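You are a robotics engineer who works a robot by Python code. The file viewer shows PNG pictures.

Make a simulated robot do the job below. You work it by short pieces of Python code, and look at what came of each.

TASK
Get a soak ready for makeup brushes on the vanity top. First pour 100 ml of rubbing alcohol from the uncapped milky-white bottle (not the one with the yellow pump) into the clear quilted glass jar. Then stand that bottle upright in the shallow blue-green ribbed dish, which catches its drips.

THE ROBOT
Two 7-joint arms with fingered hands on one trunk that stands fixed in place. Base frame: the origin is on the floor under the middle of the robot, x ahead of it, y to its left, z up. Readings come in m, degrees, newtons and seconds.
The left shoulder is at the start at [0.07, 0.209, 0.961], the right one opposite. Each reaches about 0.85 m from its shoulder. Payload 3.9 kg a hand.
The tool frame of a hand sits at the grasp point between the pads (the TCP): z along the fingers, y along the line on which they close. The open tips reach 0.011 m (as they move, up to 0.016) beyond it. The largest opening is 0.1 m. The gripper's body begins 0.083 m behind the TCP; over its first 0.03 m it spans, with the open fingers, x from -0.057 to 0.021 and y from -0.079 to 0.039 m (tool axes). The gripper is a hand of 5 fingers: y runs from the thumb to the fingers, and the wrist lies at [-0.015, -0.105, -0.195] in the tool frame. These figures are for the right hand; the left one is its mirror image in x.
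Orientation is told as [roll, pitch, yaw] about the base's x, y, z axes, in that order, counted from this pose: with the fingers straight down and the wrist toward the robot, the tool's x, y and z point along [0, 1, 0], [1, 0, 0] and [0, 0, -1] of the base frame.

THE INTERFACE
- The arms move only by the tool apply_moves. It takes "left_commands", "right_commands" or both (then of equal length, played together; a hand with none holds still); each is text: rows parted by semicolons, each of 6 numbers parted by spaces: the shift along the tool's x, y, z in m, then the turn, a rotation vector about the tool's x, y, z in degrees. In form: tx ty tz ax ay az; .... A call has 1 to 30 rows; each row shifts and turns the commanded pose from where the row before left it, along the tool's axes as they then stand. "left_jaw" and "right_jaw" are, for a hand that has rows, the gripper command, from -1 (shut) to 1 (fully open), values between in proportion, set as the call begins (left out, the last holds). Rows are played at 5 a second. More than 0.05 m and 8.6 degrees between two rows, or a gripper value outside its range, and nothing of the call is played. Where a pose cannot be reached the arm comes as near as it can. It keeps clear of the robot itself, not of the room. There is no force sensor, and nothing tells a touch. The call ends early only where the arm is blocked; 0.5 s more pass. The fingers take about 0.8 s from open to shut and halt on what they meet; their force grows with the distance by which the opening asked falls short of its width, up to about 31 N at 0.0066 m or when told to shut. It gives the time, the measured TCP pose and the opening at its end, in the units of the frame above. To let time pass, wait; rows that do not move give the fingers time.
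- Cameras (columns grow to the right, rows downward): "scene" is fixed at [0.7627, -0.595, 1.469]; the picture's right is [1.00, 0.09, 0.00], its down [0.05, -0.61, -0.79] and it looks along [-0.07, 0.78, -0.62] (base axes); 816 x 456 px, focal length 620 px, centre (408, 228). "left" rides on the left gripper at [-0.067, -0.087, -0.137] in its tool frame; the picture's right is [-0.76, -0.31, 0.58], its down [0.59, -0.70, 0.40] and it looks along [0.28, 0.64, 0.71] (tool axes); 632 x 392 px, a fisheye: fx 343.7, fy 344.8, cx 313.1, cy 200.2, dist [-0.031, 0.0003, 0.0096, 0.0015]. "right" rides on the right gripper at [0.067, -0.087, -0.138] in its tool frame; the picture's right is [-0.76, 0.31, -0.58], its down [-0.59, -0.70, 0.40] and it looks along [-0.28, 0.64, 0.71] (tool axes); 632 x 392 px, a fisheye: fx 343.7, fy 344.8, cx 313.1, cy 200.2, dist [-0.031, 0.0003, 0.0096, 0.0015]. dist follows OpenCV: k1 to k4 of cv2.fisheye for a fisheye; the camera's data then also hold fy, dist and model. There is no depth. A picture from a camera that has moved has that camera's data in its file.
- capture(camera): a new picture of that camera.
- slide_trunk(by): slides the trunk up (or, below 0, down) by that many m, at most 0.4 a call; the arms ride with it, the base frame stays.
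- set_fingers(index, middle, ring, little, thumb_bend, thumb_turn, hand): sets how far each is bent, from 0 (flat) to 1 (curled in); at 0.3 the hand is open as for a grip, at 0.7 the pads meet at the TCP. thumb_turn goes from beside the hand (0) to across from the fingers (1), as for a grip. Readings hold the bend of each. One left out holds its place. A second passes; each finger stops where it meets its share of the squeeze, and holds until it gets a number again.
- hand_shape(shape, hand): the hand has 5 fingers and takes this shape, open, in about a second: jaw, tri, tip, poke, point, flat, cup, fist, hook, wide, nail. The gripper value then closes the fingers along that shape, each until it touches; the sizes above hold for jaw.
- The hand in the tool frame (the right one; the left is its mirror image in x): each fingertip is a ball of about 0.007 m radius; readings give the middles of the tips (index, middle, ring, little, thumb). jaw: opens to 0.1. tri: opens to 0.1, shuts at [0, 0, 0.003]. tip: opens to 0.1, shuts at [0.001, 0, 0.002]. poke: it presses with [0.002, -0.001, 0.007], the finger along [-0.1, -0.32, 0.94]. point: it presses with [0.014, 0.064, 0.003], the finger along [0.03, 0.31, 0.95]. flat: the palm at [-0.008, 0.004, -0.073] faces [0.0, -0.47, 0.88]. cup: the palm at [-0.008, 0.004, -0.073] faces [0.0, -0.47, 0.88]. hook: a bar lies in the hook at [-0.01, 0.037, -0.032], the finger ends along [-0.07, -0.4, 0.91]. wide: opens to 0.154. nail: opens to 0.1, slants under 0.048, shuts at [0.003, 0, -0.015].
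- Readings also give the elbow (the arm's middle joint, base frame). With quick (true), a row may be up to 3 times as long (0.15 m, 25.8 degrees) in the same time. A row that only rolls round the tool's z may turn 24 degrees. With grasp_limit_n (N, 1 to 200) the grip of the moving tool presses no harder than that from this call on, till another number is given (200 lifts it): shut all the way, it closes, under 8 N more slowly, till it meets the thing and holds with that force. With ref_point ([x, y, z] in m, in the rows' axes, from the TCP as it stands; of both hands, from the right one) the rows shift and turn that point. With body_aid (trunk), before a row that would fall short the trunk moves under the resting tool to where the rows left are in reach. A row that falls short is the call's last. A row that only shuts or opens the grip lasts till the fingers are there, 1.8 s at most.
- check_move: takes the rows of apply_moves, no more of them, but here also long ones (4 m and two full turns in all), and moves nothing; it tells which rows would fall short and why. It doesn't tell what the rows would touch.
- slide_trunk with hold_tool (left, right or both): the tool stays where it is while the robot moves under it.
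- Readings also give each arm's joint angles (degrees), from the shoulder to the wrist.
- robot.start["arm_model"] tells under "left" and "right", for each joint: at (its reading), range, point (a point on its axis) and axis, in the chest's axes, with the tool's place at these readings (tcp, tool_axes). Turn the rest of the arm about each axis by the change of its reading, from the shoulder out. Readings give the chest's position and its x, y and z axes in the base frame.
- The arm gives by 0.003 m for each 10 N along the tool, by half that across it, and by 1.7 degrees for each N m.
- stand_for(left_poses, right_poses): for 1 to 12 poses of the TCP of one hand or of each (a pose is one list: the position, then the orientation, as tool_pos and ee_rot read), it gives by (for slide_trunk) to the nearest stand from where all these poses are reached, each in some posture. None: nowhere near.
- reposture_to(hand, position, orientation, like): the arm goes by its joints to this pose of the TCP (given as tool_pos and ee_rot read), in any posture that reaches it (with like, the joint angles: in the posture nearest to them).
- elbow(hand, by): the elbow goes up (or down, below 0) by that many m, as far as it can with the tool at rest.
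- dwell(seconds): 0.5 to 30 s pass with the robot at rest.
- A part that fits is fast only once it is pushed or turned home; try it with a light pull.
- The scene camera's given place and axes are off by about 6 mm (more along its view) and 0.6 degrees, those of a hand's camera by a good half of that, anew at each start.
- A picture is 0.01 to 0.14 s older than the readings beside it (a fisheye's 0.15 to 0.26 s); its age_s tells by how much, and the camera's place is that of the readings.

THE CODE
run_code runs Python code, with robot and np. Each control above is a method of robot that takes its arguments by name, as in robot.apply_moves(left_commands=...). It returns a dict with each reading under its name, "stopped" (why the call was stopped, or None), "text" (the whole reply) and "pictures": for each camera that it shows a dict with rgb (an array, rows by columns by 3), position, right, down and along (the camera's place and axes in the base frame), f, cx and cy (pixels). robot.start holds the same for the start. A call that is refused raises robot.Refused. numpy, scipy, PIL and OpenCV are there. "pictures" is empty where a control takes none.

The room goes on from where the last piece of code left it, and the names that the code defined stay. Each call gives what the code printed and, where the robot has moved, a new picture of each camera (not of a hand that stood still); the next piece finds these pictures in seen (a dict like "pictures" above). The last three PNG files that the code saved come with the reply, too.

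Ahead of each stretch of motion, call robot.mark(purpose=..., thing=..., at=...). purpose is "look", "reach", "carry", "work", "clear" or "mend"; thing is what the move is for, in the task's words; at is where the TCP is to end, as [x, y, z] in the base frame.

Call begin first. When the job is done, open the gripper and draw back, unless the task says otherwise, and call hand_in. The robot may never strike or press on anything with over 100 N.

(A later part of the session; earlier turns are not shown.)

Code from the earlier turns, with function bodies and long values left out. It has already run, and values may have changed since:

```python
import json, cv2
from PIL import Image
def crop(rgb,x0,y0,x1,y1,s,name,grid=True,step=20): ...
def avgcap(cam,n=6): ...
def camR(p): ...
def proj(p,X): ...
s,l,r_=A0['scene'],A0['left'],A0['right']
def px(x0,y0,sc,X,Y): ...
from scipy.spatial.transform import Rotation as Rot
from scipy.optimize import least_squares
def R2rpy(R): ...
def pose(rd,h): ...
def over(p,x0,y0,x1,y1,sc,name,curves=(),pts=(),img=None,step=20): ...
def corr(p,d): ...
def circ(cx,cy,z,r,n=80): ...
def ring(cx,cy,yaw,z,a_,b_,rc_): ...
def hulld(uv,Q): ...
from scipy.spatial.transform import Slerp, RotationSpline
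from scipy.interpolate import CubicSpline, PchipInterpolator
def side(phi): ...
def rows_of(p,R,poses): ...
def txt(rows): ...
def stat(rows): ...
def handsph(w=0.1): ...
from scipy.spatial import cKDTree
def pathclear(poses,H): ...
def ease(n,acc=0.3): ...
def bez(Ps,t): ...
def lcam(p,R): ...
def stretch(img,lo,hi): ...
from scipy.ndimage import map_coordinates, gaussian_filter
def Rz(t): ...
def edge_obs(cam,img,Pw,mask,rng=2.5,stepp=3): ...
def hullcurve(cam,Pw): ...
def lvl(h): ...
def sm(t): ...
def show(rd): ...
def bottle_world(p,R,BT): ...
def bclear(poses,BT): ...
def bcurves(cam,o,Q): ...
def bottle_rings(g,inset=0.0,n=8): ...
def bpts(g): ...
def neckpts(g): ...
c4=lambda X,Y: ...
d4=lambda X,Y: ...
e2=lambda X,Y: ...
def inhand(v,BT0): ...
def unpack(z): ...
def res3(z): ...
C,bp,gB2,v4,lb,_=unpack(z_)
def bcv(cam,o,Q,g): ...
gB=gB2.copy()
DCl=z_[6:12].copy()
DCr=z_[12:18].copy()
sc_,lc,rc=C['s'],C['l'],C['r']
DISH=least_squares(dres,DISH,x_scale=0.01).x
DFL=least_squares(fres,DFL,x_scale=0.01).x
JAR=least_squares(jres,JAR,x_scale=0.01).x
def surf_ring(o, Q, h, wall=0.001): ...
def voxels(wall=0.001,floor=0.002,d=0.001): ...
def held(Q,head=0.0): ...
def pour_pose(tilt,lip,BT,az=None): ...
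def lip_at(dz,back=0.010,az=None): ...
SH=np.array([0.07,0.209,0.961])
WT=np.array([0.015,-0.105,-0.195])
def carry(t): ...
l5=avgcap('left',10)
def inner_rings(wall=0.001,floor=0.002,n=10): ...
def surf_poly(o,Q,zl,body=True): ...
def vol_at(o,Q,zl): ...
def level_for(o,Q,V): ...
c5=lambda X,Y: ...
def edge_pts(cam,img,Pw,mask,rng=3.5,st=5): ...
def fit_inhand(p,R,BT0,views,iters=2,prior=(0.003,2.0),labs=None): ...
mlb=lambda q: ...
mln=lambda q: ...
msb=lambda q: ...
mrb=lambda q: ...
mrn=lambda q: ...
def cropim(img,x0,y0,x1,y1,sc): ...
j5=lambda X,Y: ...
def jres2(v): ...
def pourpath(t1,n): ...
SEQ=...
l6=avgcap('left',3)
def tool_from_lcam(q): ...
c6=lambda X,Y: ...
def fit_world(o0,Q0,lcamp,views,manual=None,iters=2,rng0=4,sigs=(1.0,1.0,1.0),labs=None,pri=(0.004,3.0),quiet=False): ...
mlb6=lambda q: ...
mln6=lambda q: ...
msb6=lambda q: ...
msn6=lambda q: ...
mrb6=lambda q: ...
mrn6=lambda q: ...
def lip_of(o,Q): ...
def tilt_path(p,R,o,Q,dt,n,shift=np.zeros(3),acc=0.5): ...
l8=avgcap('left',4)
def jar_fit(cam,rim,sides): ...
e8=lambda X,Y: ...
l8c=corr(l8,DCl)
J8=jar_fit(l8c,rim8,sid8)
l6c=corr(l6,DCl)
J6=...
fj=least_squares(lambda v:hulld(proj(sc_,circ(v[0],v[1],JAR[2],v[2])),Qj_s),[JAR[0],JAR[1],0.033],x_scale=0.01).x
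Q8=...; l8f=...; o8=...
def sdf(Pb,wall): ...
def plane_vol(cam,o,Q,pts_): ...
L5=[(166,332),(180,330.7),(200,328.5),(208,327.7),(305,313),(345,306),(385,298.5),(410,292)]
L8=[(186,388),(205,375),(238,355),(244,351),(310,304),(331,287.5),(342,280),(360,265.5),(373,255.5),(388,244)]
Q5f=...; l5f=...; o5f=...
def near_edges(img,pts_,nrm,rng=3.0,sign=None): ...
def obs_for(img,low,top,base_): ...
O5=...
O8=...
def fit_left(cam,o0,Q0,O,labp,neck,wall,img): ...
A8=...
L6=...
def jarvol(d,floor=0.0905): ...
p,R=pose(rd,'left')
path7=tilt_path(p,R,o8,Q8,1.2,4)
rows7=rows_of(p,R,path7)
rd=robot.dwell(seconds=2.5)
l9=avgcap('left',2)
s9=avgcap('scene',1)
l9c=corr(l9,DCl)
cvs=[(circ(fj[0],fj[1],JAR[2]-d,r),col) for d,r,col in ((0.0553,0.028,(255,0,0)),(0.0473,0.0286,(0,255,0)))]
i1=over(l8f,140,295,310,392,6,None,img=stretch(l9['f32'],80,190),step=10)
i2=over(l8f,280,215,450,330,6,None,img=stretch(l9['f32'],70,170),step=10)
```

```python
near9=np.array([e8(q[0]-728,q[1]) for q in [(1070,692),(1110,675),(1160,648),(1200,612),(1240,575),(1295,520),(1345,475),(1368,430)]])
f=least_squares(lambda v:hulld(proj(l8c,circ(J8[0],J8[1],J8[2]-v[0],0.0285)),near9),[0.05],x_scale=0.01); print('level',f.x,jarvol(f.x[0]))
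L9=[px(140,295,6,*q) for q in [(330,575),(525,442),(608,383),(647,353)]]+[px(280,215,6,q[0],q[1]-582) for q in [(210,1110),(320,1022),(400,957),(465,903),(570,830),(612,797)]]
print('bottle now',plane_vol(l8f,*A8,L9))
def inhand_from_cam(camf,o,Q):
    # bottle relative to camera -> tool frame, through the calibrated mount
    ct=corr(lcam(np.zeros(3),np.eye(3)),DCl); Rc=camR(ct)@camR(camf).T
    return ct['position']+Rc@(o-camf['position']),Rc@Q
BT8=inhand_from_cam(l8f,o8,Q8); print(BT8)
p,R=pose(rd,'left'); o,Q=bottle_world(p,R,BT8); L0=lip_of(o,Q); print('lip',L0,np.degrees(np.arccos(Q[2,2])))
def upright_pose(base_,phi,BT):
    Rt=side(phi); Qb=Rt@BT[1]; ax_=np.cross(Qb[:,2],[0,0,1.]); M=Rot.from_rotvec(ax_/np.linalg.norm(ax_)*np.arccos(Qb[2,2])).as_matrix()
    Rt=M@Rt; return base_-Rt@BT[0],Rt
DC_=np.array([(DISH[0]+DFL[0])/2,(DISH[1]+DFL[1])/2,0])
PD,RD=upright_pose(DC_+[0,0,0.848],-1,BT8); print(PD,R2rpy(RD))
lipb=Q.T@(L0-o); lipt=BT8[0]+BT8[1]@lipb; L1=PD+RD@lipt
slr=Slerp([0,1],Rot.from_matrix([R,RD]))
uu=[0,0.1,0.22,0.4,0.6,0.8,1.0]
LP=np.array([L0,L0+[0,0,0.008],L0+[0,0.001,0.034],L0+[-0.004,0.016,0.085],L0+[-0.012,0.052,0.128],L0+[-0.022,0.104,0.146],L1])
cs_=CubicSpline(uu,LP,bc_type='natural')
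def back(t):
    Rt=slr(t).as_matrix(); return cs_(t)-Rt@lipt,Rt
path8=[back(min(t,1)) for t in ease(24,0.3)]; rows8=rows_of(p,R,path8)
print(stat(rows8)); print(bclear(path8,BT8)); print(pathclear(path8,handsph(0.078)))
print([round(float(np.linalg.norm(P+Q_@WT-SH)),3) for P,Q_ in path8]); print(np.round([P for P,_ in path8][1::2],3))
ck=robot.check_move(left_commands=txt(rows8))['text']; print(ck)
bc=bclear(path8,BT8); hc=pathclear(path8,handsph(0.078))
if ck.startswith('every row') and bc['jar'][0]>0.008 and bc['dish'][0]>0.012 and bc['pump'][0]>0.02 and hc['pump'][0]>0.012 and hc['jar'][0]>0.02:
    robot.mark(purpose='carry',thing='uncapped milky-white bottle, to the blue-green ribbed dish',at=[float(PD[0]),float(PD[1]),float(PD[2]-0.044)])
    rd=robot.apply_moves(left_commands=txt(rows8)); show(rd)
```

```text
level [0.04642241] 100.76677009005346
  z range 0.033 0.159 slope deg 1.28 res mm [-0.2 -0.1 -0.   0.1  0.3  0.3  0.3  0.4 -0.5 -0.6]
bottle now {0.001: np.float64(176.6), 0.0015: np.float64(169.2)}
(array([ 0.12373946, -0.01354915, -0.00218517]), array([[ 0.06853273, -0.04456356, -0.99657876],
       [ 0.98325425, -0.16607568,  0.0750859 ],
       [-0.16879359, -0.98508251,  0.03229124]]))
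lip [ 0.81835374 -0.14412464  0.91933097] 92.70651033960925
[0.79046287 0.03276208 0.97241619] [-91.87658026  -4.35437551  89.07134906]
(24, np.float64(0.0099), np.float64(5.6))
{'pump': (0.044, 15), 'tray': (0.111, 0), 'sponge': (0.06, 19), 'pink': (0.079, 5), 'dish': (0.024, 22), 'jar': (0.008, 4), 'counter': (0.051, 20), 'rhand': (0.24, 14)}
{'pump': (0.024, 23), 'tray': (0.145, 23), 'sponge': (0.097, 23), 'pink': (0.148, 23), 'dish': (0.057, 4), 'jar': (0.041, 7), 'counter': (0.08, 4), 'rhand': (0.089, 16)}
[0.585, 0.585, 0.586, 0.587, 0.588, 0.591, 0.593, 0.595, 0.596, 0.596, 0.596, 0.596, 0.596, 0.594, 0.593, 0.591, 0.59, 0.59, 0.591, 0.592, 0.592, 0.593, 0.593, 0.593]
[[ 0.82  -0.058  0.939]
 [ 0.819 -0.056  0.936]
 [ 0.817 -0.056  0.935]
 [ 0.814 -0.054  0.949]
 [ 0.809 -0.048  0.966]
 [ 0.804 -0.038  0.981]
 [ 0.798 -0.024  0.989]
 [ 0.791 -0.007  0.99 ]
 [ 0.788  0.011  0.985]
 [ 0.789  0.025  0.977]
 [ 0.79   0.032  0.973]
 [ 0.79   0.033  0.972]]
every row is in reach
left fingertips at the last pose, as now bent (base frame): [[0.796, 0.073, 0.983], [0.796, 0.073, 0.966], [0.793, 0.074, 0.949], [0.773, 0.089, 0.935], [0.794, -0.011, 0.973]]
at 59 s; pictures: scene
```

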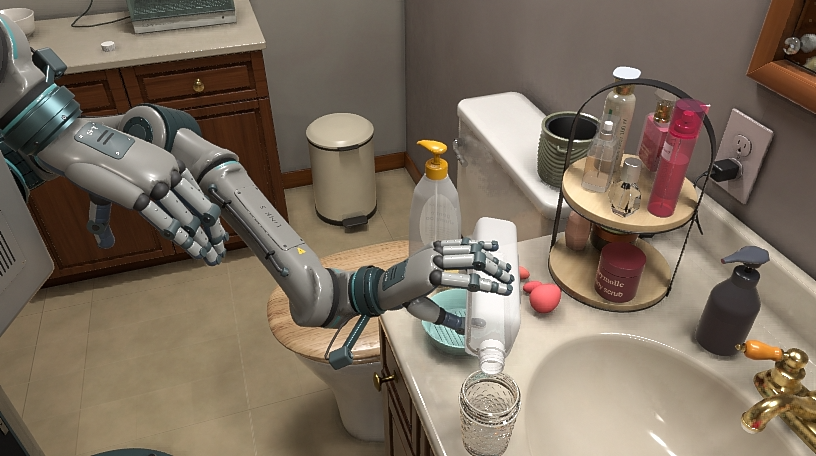

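```python
LP=np.array([L0,L0+[0,0.001,0.016],L0+[0,0.003,0.043],L0+[-0.004,0.019,0.088],L0+[-0.012,0.054,0.128],L0+[-0.022,0.104,0.146],L1])
cs_=CubicSpline(uu,LP,bc_type='natural')
path8=[back(min(t,1)) for t in ease(22,0.3)]; rows8=rows_of(p,R,path8)
bc=bclear(path8,BT8); hc=pathclear(path8,handsph(0.078)); print(stat(rows8),bc,hc)
ck=robot.check_move(left_commands=txt(rows8))['text']; print(ck)
if ck.startswith('every row') and bc['jar'][0]>=0.009 and bc['dish'][0]>0.012:
    robot.mark(purpose='carry',thing='uncapped milky-white bottle, to the blue-green ribbed dish',at=[float(PD[0]),float(PD[1]),float(PD[2]-0.044)])
    rd=robot.apply_moves(left_commands=txt(rows8)); show(rd)
```

```text
(22, np.float64(0.0101), np.float64(6.11)) {'pump': (0.043, 13), 'tray': (0.111, 0), 'sponge': (0.06, 18), 'pink': (0.084, 5), 'dish': (0.024, 20), 'jar': (0.011, 3), 'counter': (0.051, 19), 'rhand': (0.24, 13)} {'pump': (0.024, 21), 'tray': (0.145, 21), 'sponge': (0.097, 21), 'pink': (0.148, 21), 'dish': (0.061, 0), 'jar': (0.045, 6), 'counter': (0.085, 3), 'rhand': (0.09, 15)}
every row is in reach
left fingertips at the last pose, as now bent (base frame): [[0.795, 0.073, 0.983], [0.796, 0.073, 0.966], [0.793, 0.074, 0.949], [0.773, 0.089, 0.935], [0.794, -0.011, 0.973]]
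time: 67.0
left_tool_pos: [0.7909, 0.0332, 0.9732]
left_ee_rot: [-91.8, -4.7, 89.0]
left_grip_width: 0.0626
left_shape: jaw
left_bend: [0.44, 0.44, 0.45, 0.33, 0.43, 0.98]
left_fingertips: [[-0.0058, 0.0406, 0.0041], [0.0108, 0.0384, 0.0036], [0.0282, 0.0394, -0.0008], [0.0429, 0.0524, -0.0199], [-0.0035, -0.0448, 0.0039]]
left_joint angles: [102.7, -4.5, 61.2, 49.9, -7.9, 101.9, -20.5]
left_elbow: [0.3503, 0.1617, 1.0062]
left joints allow a turn about the tool's z of: [190.0, -210.0]
chest position: [0.0001, -0.0006, 0.9582]
at 67 s; pictures: scene, left
```

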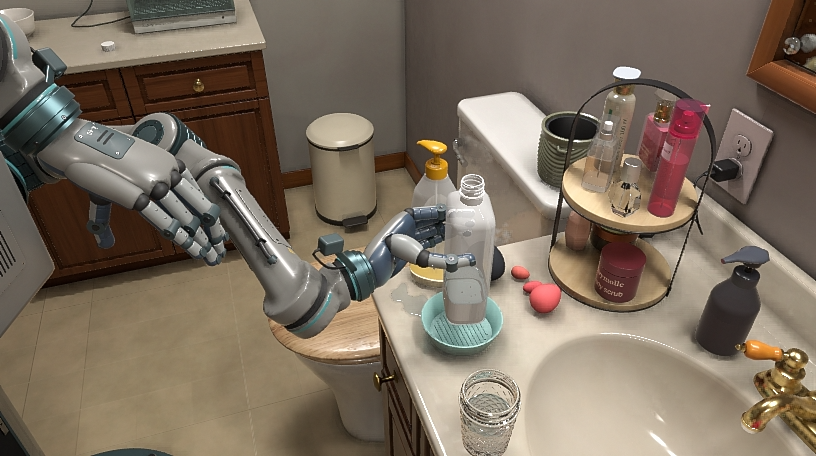

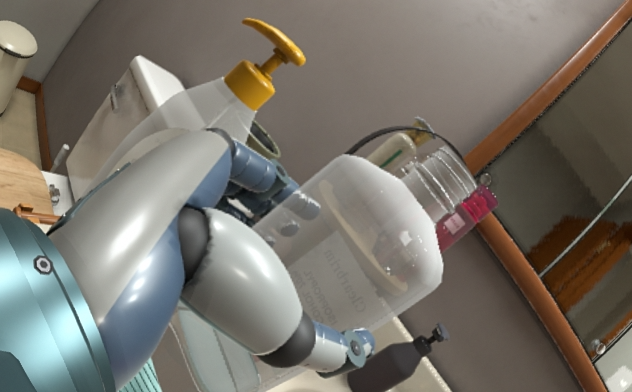

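```python
l10=avgcap('left',8); s10=avgcap('scene',4); r10=avgcap('right',10); r10c=corr(r10,DCr); rd_10=rd
p,R=pose(rd,'left'); o,Q=bottle_world(p,R,BT8); l10c=corr(l10,DCl)
over(sc_,410,160,530,360,6,'a.png',curves=bcv(sc_,o,Q,gB)+[circ(*DFL),(surf_ring(o,Q,0.043),(255,0,0))],img=s10['rgb'])
over(r10c,130,0,330,150,6,'b.png',curves=bcv(r10c,o,Q,gB)+[circ(*DFL)])
over(l10c,110,120,500,392,3,'c.png',curves=bcv(l10c,o,Q,gB)+[circ(*DFL),(surf_ring(o,Q,0.043),(255,0,0))])
```

```text
at 67 s; pictures: a.png, b.png, c.png
```

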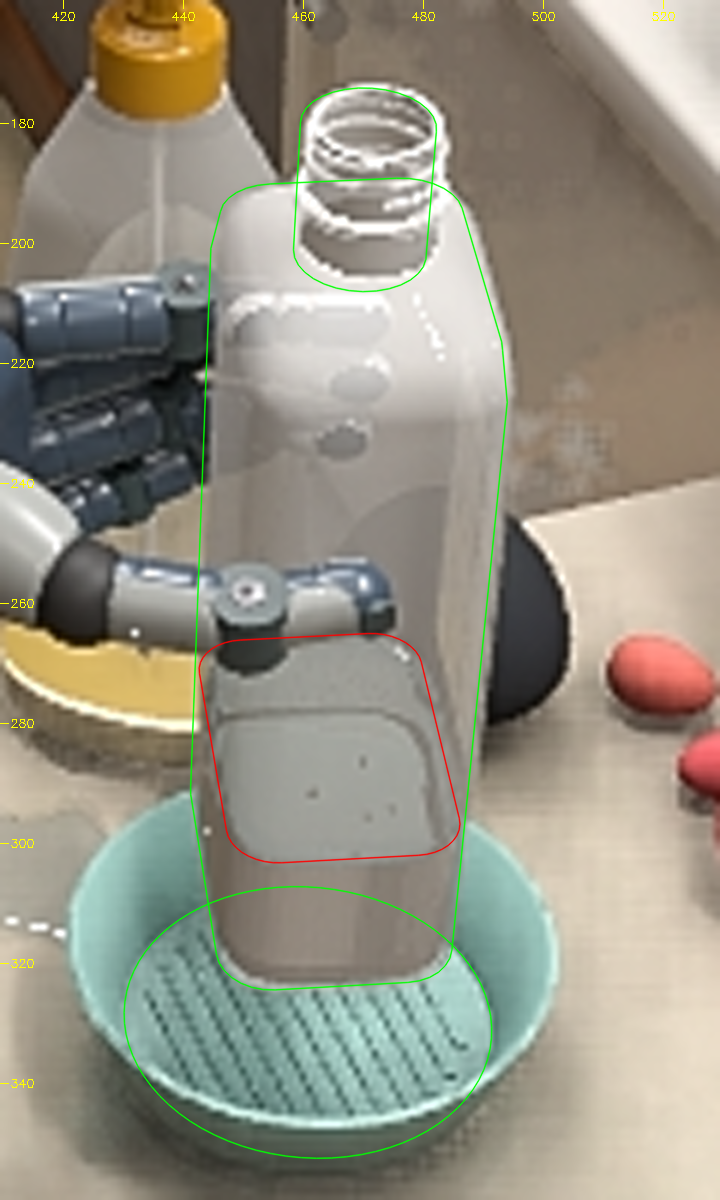

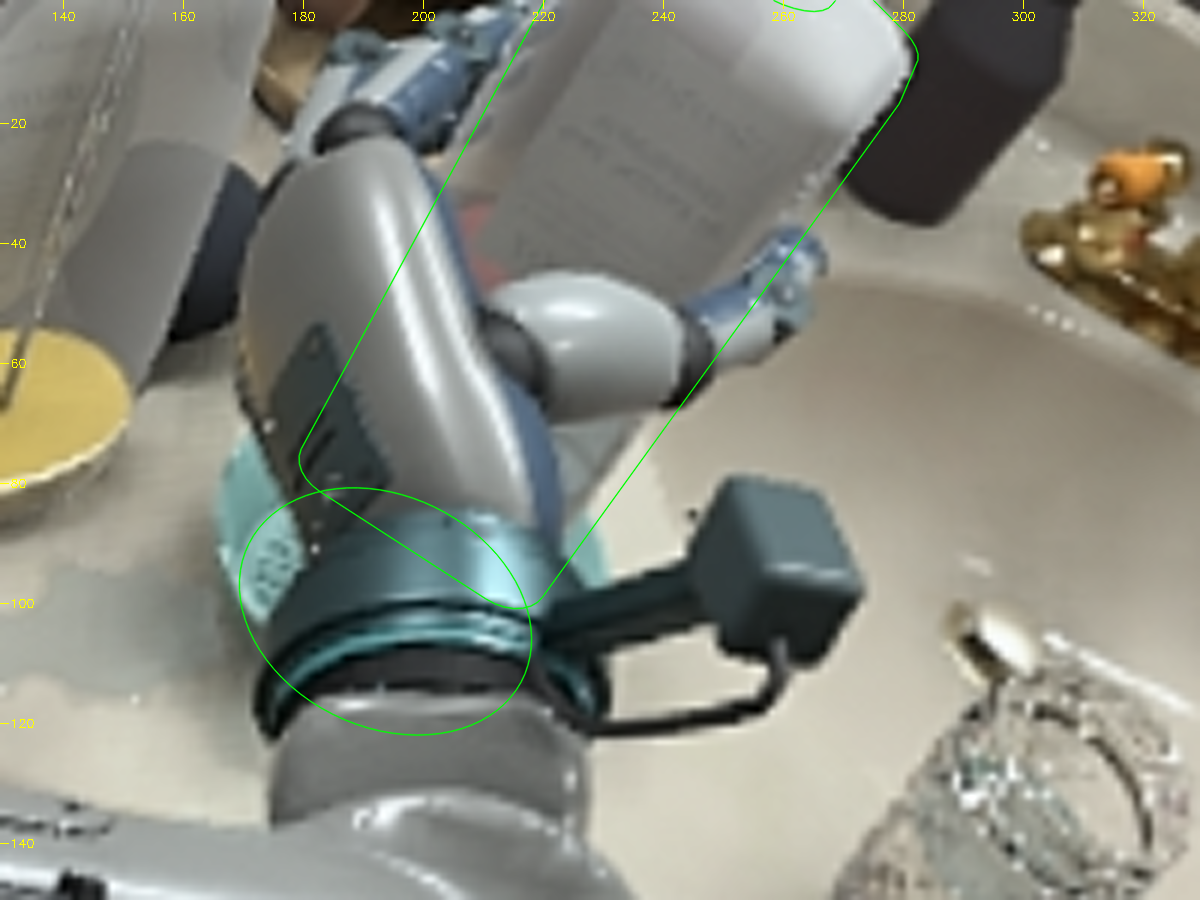

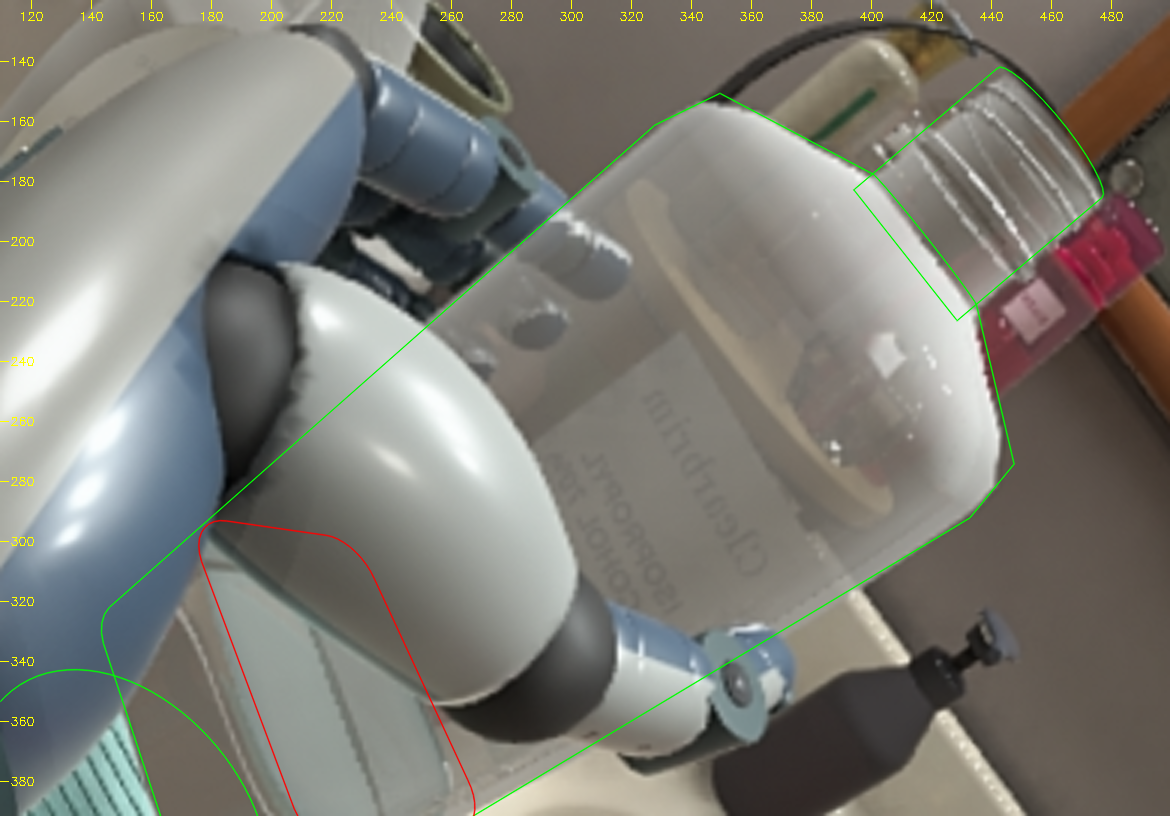

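```python
msb10=lambda q: (q[0]>484 and q[1]>192) or q[1]>306 or (q[1]<203 and q[0]<457) or (q[0]<450 and 272<q[1]<300)
msn10=lambda q: q[1]<181
mrb10=lambda q: (q[0]>262 and 2<q[1]<35) or (q[0]<222 and q[0]>205 and 2<q[1]<22) or (222<q[0]<240 and 70<q[1]<86)
o10,Q10,l10f=fit_world(o,Q,l10,[(None,l10['f32'],mlb6,mln6),(sc_,s10['f32'],msb10,msn10),(r10c,r10['f32'],mrb10,None)],iters=3,rng0=3.5,sigs=(1.2,0.6,0.6),labs=np.array([px(110,120,3,690,335)]))
print('base',o10,'axis',Q10[:,2],'dish',DC_,DFL)
d10=lambda X,Y: px(410,160,6,X,Y)
Ls10=np.array([d10(*q) for q in [(230,845),(270,862),(340,861),(420,855),(452,835),(445,760),(425,665),(395,637),(330,636)]])
Ll10=np.array([px(110,120,3,*q) for q in [(208,580),(245,690),(285,795),(440,730),(452,780)]])
for nm,cam,L in (('scene',sc_,Ls10),('left',l10f,Ll10)):
    f=least_squares(lambda v:np.r_[hulld(proj(cam,surf_ring(o10,Q10,v[0],v[1])),L),(v[1]-0.0012)/0.002],[0.043,0.001],x_scale=0.01); print(nm,np.round(f.x,4),np.round(f.fun,1),'poured ml',round((0.0698-f.x[0])*3720,1))
print(np.round(np.hypot(*(bottle_rings(gB)[1][:,:2].T)).max(),4))
over(sc_,410,160,530,360,6,'a.png',curves=bcv(sc_,o10,Q10,gB)+[(ring(DC_[0],DC_[1],np.arctan2(Q10[1,0],Q10[0,0]),0.804,*gB[:3]),(255,255,0))],img=s10['rgb'])
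```

```text
d mm [ 1.5  3.4 -1.5] deg [ 0.36  0.43 -0.44] cam [-0.8 -0.9  3.3] [ 0.08 -0.01  0.  ] rms 1.0 [(84, 16), (57, 10), (20, 0)] tilt 1.13
base [0.79317981 0.0339699  0.84731563] axis [ 0.0082903  -0.01314321  0.99980417] dish [0.792264   0.02861762 0.        ] [0.79233516 0.02837434 0.80323355 0.04425854]
scene [0.0407 0.0011] [ 1.   0.1  0.2 -0.1 -1.  -0.3 -0.   0.2  0.2 -0.1] poured ml 108.4
left [0.0425 0.002 ] [-0.5  0.5 -0.   1.6 -1.7  0.4] poured ml 101.4
0.0421
at 67 s; pictures: a.png
```

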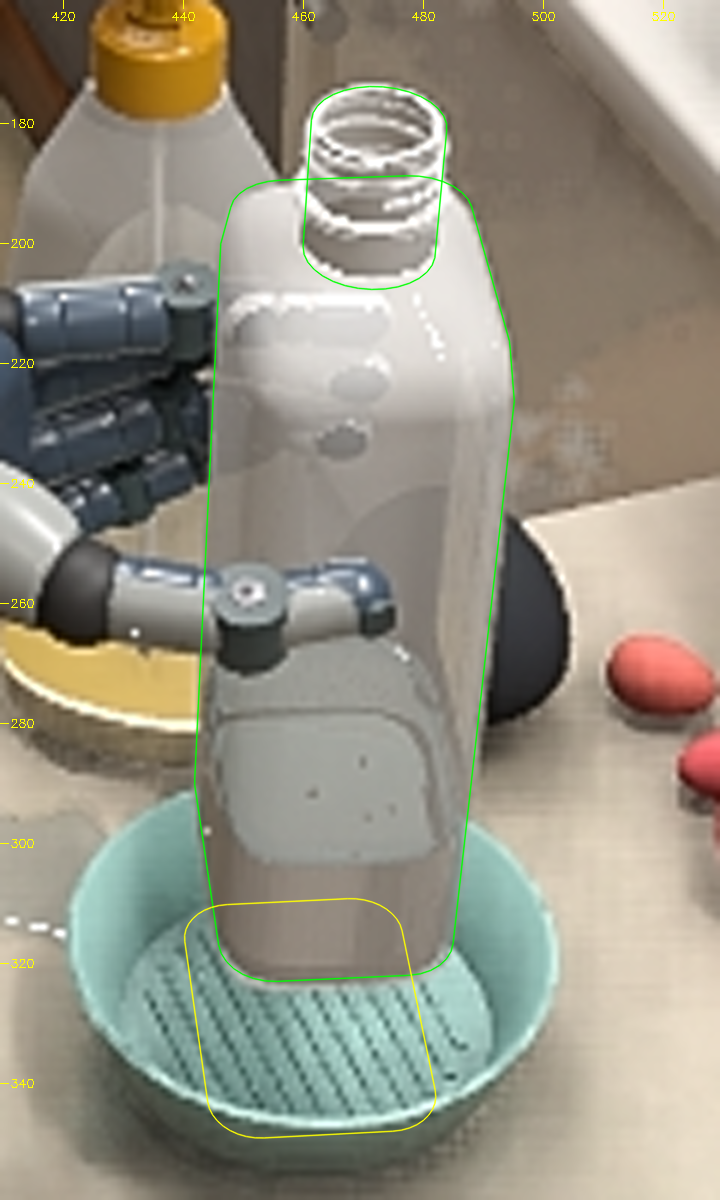

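```python
p,R=pose(rd,'left'); u=Q10[:,2]/np.linalg.norm(Q10[:,2]); rv=np.cross(u,[0,0,1.])*0.85
dxy=np.array([DC_[0]-o10[0],(DC_[1]-o10[1])*0.88,0]); dz=0.8032-o10[2]-0.0003; print(dxy,dz,np.degrees(rv))
path9=[]
for t in [0.04,0.14,0.3,0.48,0.65,0.79,0.89,0.95,0.985,1.0]:
    w=sm(t/0.7); M=Rot.from_rotvec(rv*w).as_matrix(); path9.append((o10+M@(p-o10)+dxy*w+[0,0,dz*t],M@R))
rows9=rows_of(p,R,path9); print(stat(rows9),pathclear(path9,handsph(0.1)))
ck=robot.check_move(left_commands=txt(rows9))['text']; print(ck)
if ck.startswith('every row'):
    rd=robot.apply_moves(left_commands=txt(rows9)); show(rd); print(path9[-1][0],R2rpy(path9[-1][1]))
    l11=avgcap('left',6); s11=avgcap('scene',3)
    yw=np.arctan2(Q10[1,0],Q10[0,0]); oT=np.array([DC_[0],DC_[1],0.8032])
    i1=over(sc_,410,180,530,365,6,None,curves=bcv(sc_,oT,Rz(yw),gB),img=s11['rgb']); i2=over(sc_,410,180,530,365,6,None,img=s11['rgb'])
    Image.fromarray(np.hstack([i1,i2])).save('a.png')
    d_=np.dstack([l10['f32'].mean(2),l11['f32'].mean(2),l11['f32'].mean(2)]).astype(np.uint8); crop(d_,110,120,500,392,3,'b.png')
```

```text
[-0.00091582 -0.00471001  0.        ] -0.044415634615858436 [-0.64014083 -0.40377982  0.        ]
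(10, np.float64(0.0081), np.float64(0.28)) {'pump': (0.012, 0), 'tray': (0.14, 0), 'sponge': (0.063, 9), 'pink': (0.119, 9), 'dish': (0.046, 9), 'jar': (0.088, 9), 'counter': (0.065, 9), 'rhand': (0.105, 0)}
every row is in reach
left fingertips at the last pose, as now bent (base frame): [[0.794, 0.07, 0.938], [0.794, 0.07, 0.921], [0.791, 0.071, 0.904], [0.772, 0.085, 0.889], [0.792, -0.015, 0.929]]
time: 69.4
left_tool_pos: [0.7892, 0.03, 0.9318]
left_ee_rot: [-92.6, -4.1, 89.2]
left_grip_width: 0.0626
left_shape: jaw
left_bend: [0.44, 0.44, 0.45, 0.33, 0.43, 0.97]
left_fingertips: [[-0.0058, 0.0406, 0.0041], [0.0108, 0.0384, 0.0036], [0.0277, 0.0385, -0.0001], [0.0429, 0.0524, -0.0199], [-0.004, -0.0452, 0.0042]]
left_joint angles: [98.2, -6.3, 58.9, 47.6, -9.5, 102.2, -15.9]
left_elbow: [0.3536, 0.1498, 0.983]
left joints allow a turn about the tool's z of: [190.0, -200.0]
chest position: [-0.001, -0.001, 0.9587]
[0.78909709 0.02989636 0.92876592] [-92.21592924  -4.06688573  89.03179047]
at 70 s; pictures: scene, left, a.png, b.png
```

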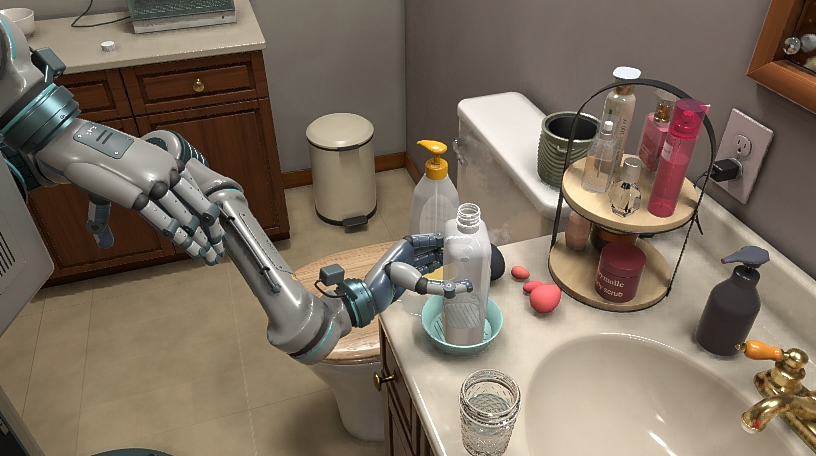

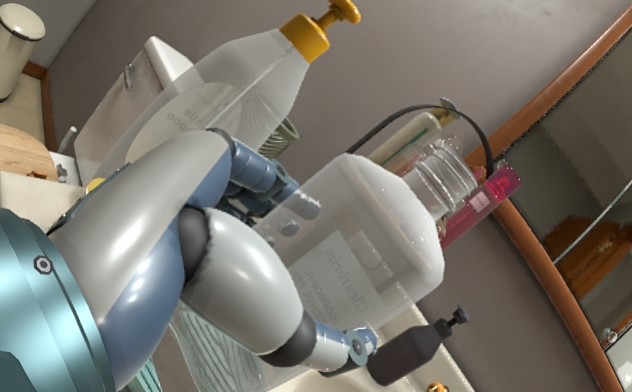

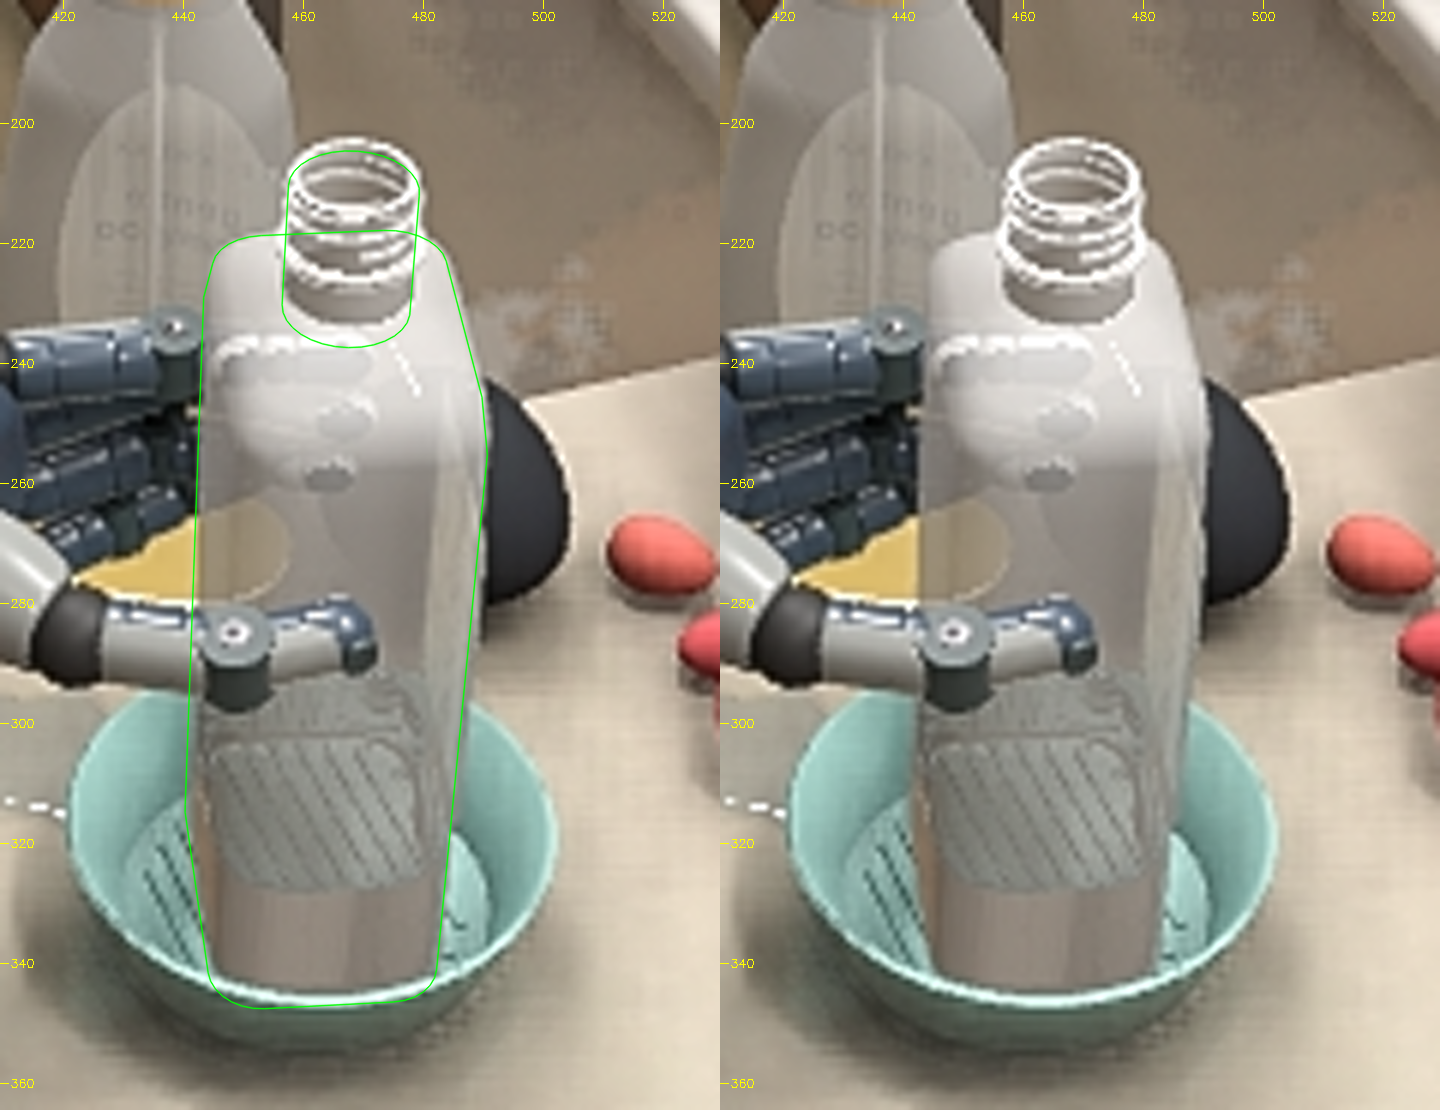

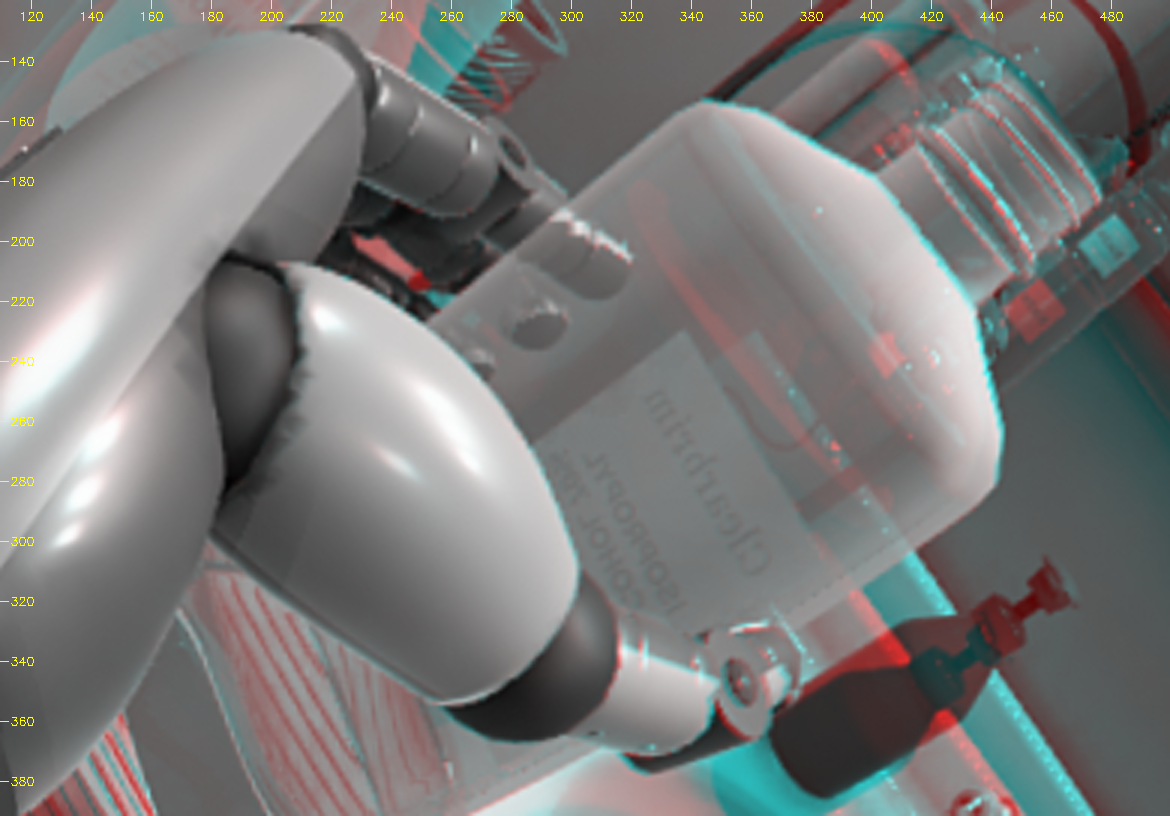

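```python
p,R=pose(rd,'left'); END=np.array([0.62,0.04,0.95])
robot.mark(purpose='clear',thing='uncapped milky-white bottle, standing in the dish',at=[float(v) for v in END])
rd=robot.apply_moves(left_commands='0 0 0 0 0 0',left_jaw=1); show(rd)
l12=avgcap('left',4); s12=avgcap('scene',3)
i1=over(sc_,410,180,530,365,6,None,curves=bcv(sc_,oT+[0,0,0.002],Rz(yw),gB),img=s12['rgb']); i2=over(sc_,410,180,530,365,6,None,img=s12['rgb'])
Image.fromarray(np.hstack([i1,i2])).save('a.png')
p,R=pose(rd,'left')
sle=Slerp([0,1],Rot.from_matrix([R,side(-20)]))
path10=[(bez([p,p+[-0.06,-0.007,0.003],p+[-0.13,-0.016,0.012],END],t),sle(sm((t-0.45)/0.55)).as_matrix()) for t in ease(14,0.3)]
rows10=rows_of(p,R,path10); print(stat(rows10),pathclear(path10,handsph(0.1)))
kb=cKDTree(np.vstack([ring(DC_[0],DC_[1],yw,z,*gB[:3]) for z in np.arange(0.81,0.98,0.003)])); H=handsph(0.1)
print([round(float((kb.query(P+H[:,:3]@Q_.T)[0]-H[:,3]).min()),4) for P,Q_ in [(p,R)]+path10])
print(robot.check_move(left_commands=txt(rows10))['text'])
```

```text
time: 70.8
left_tool_pos: [0.7896, 0.0299, 0.9282]
left_ee_rot: [-92.4, -3.9, 89.0]
left_grip_width: 0.0987
left_shape: jaw
left_bend: [0.31, 0.3, 0.3, 0.31, 0.27, 0.98]
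left_fingertips: [[-0.0068, 0.0556, 0.0], [0.0108, 0.0567, 0.0036], [0.0284, 0.0571, -0.0004], [0.0432, 0.0527, -0.0194], [-0.0007, -0.0577, 0.003]]
left_joint angles: [98.1, -6.3, 59.0, 47.6, -9.4, 102.2, -15.9]
left_elbow: [0.3522, 0.151, 0.9818]
left joints allow a turn about the tool's z of: [190.0, -200.0]
chest position: [-0.0006, -0.0009, 0.9586]
(14, np.float64(0.0193), np.float64(5.29)) {'pump': (0.016, 0), 'tray': (0.145, 0), 'sponge': (0.063, 0), 'pink': (0.119, 0), 'dish': (0.045, 0), 'jar': (0.088, 0), 'counter': (0.064, 0), 'rhand': (0.084, 6)}
[0.0062, 0.0064, 0.0079, 0.0094, 0.012, 0.0213, 0.0359, 0.0521, 0.0661, 0.0782, 0.0894, 0.0999, 0.108, 0.1118, 0.1125]
every row is in reach
left fingertips at the last pose, as now bent (base frame): [[0.638, 0.092, 0.958], [0.643, 0.092, 0.941], [0.639, 0.093, 0.924], [0.619, 0.097, 0.909], [0.603, -0.016, 0.952]]
at 71 s; pictures: scene, left, a.png
```

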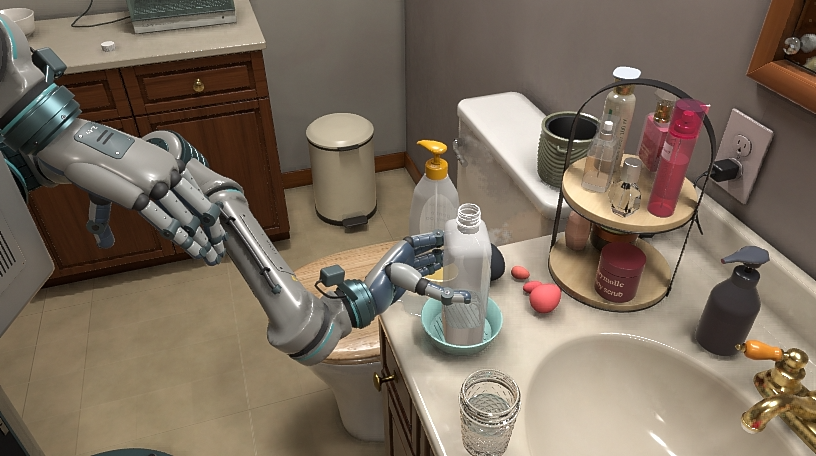

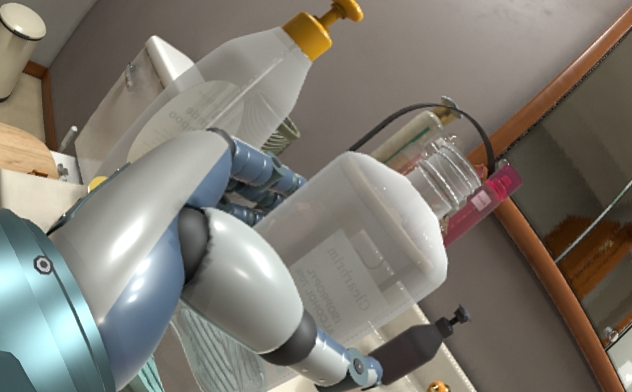

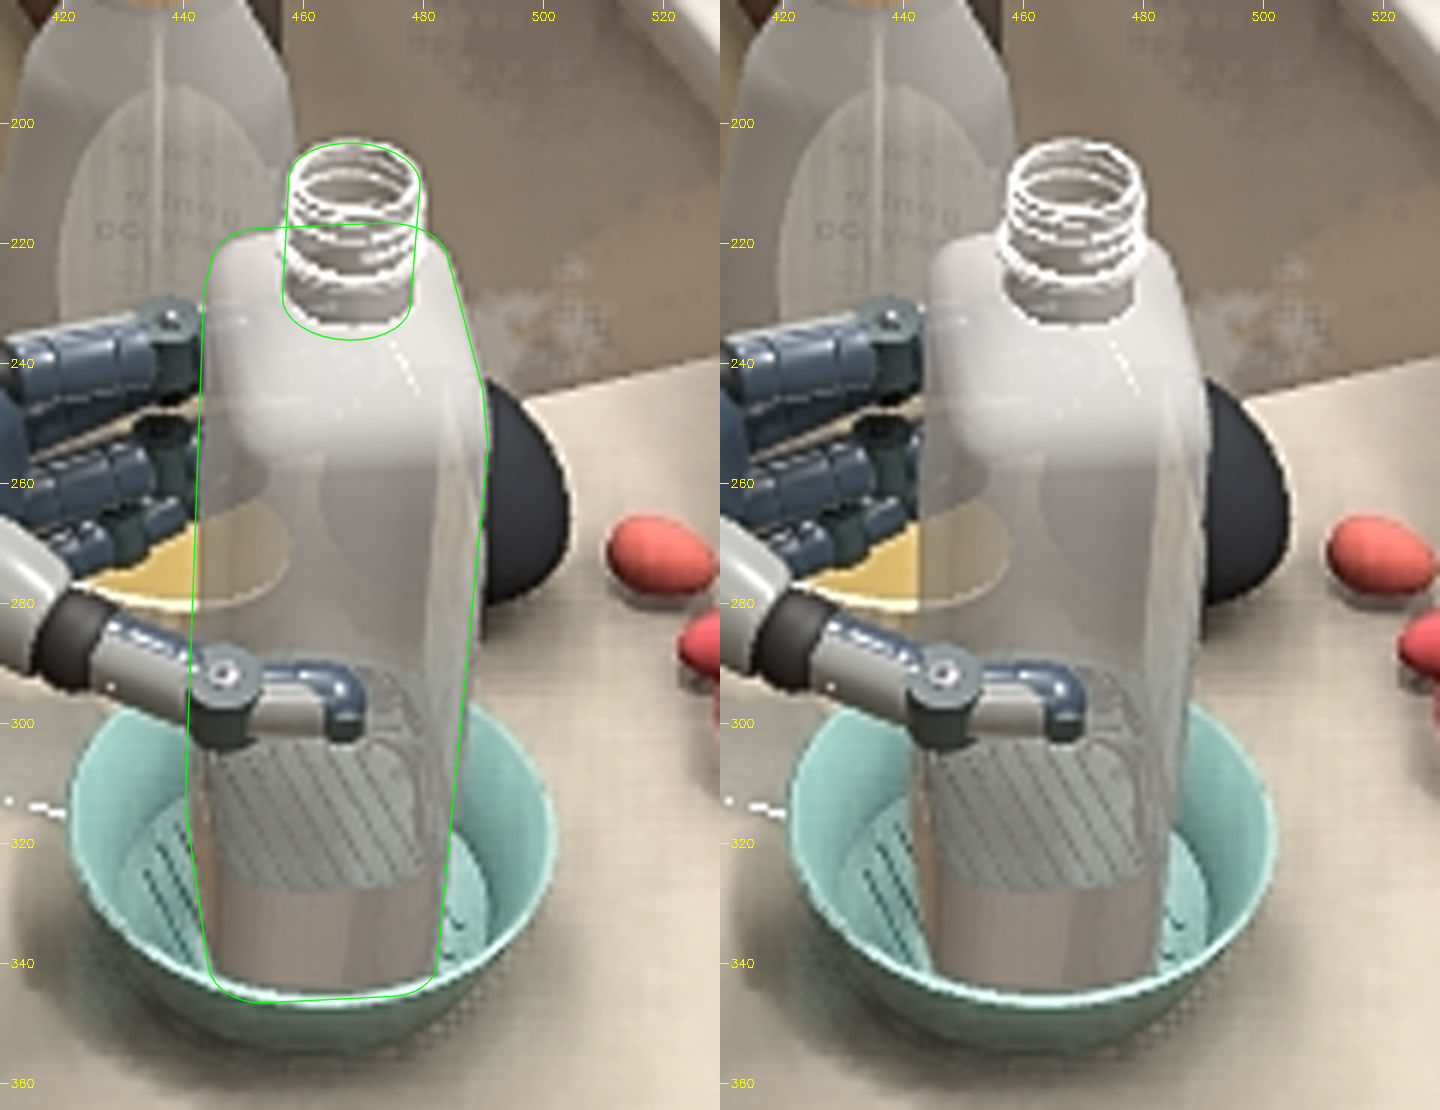

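```python
rd=robot.apply_moves(left_commands=txt(rows10)); show(rd)
s13=avgcap('scene',4); r13=avgcap('right',8); l13=avgcap('left',6)
i1=over(sc_,360,120,620,456,3,None,img=s['rgb']); i2=over(sc_,360,120,620,456,3,None,img=s13['rgb'])
Image.fromarray(np.hstack([i1,i2])).save('a.png')
i1=over(sc_,450,355,530,456,7,None,curves=[(circ(fj[0],fj[1],JAR[2]-0.0473,0.0286),(0,255,0))],img=s13['rgb'],step=10); i2=over(sc_,450,355,530,456,7,None,img=s13['rgb'],step=10)
Image.fromarray(np.hstack([i1,i2])).save('b.png')
l13c=corr(l13,DCl); over(l13c,220,130,632,392,3,'c.png',curves=bcv(l13c,oT+[0,0,0.002],Rz(yw),gB)+[(surf_ring(oT+[0,0,0.002],Rz(yw),0.043),(255,0,0))])
```

```text
time: 73.7
left_tool_pos: [0.6199, 0.0403, 0.9525]
left_ee_rot: [-89.7, -0.1, 70.1]
left_grip_width: 0.0984
left_shape: jaw
left_bend: [0.32, 0.3, 0.3, 0.31, 0.27, 0.98]
left_fingertips: [[-0.0068, 0.0556, 0.0], [0.0108, 0.0567, 0.0036], [0.0283, 0.0584, 0.0], [0.0432, 0.0527, -0.0194], [-0.0007, -0.0577, 0.003]]
left_joint angles: [120.5, 23.0, 57.2, 115.1, -16.7, 117.3, -11.5]
left_elbow: [0.314, 0.2951, 1.087]
left joints allow a turn about the tool's z of: [100.0, -210.0]
chest position: [-0.0003, -0.0008, 0.9608]
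at 74 s; pictures: scene, left, a.png, b.png, c.png
```

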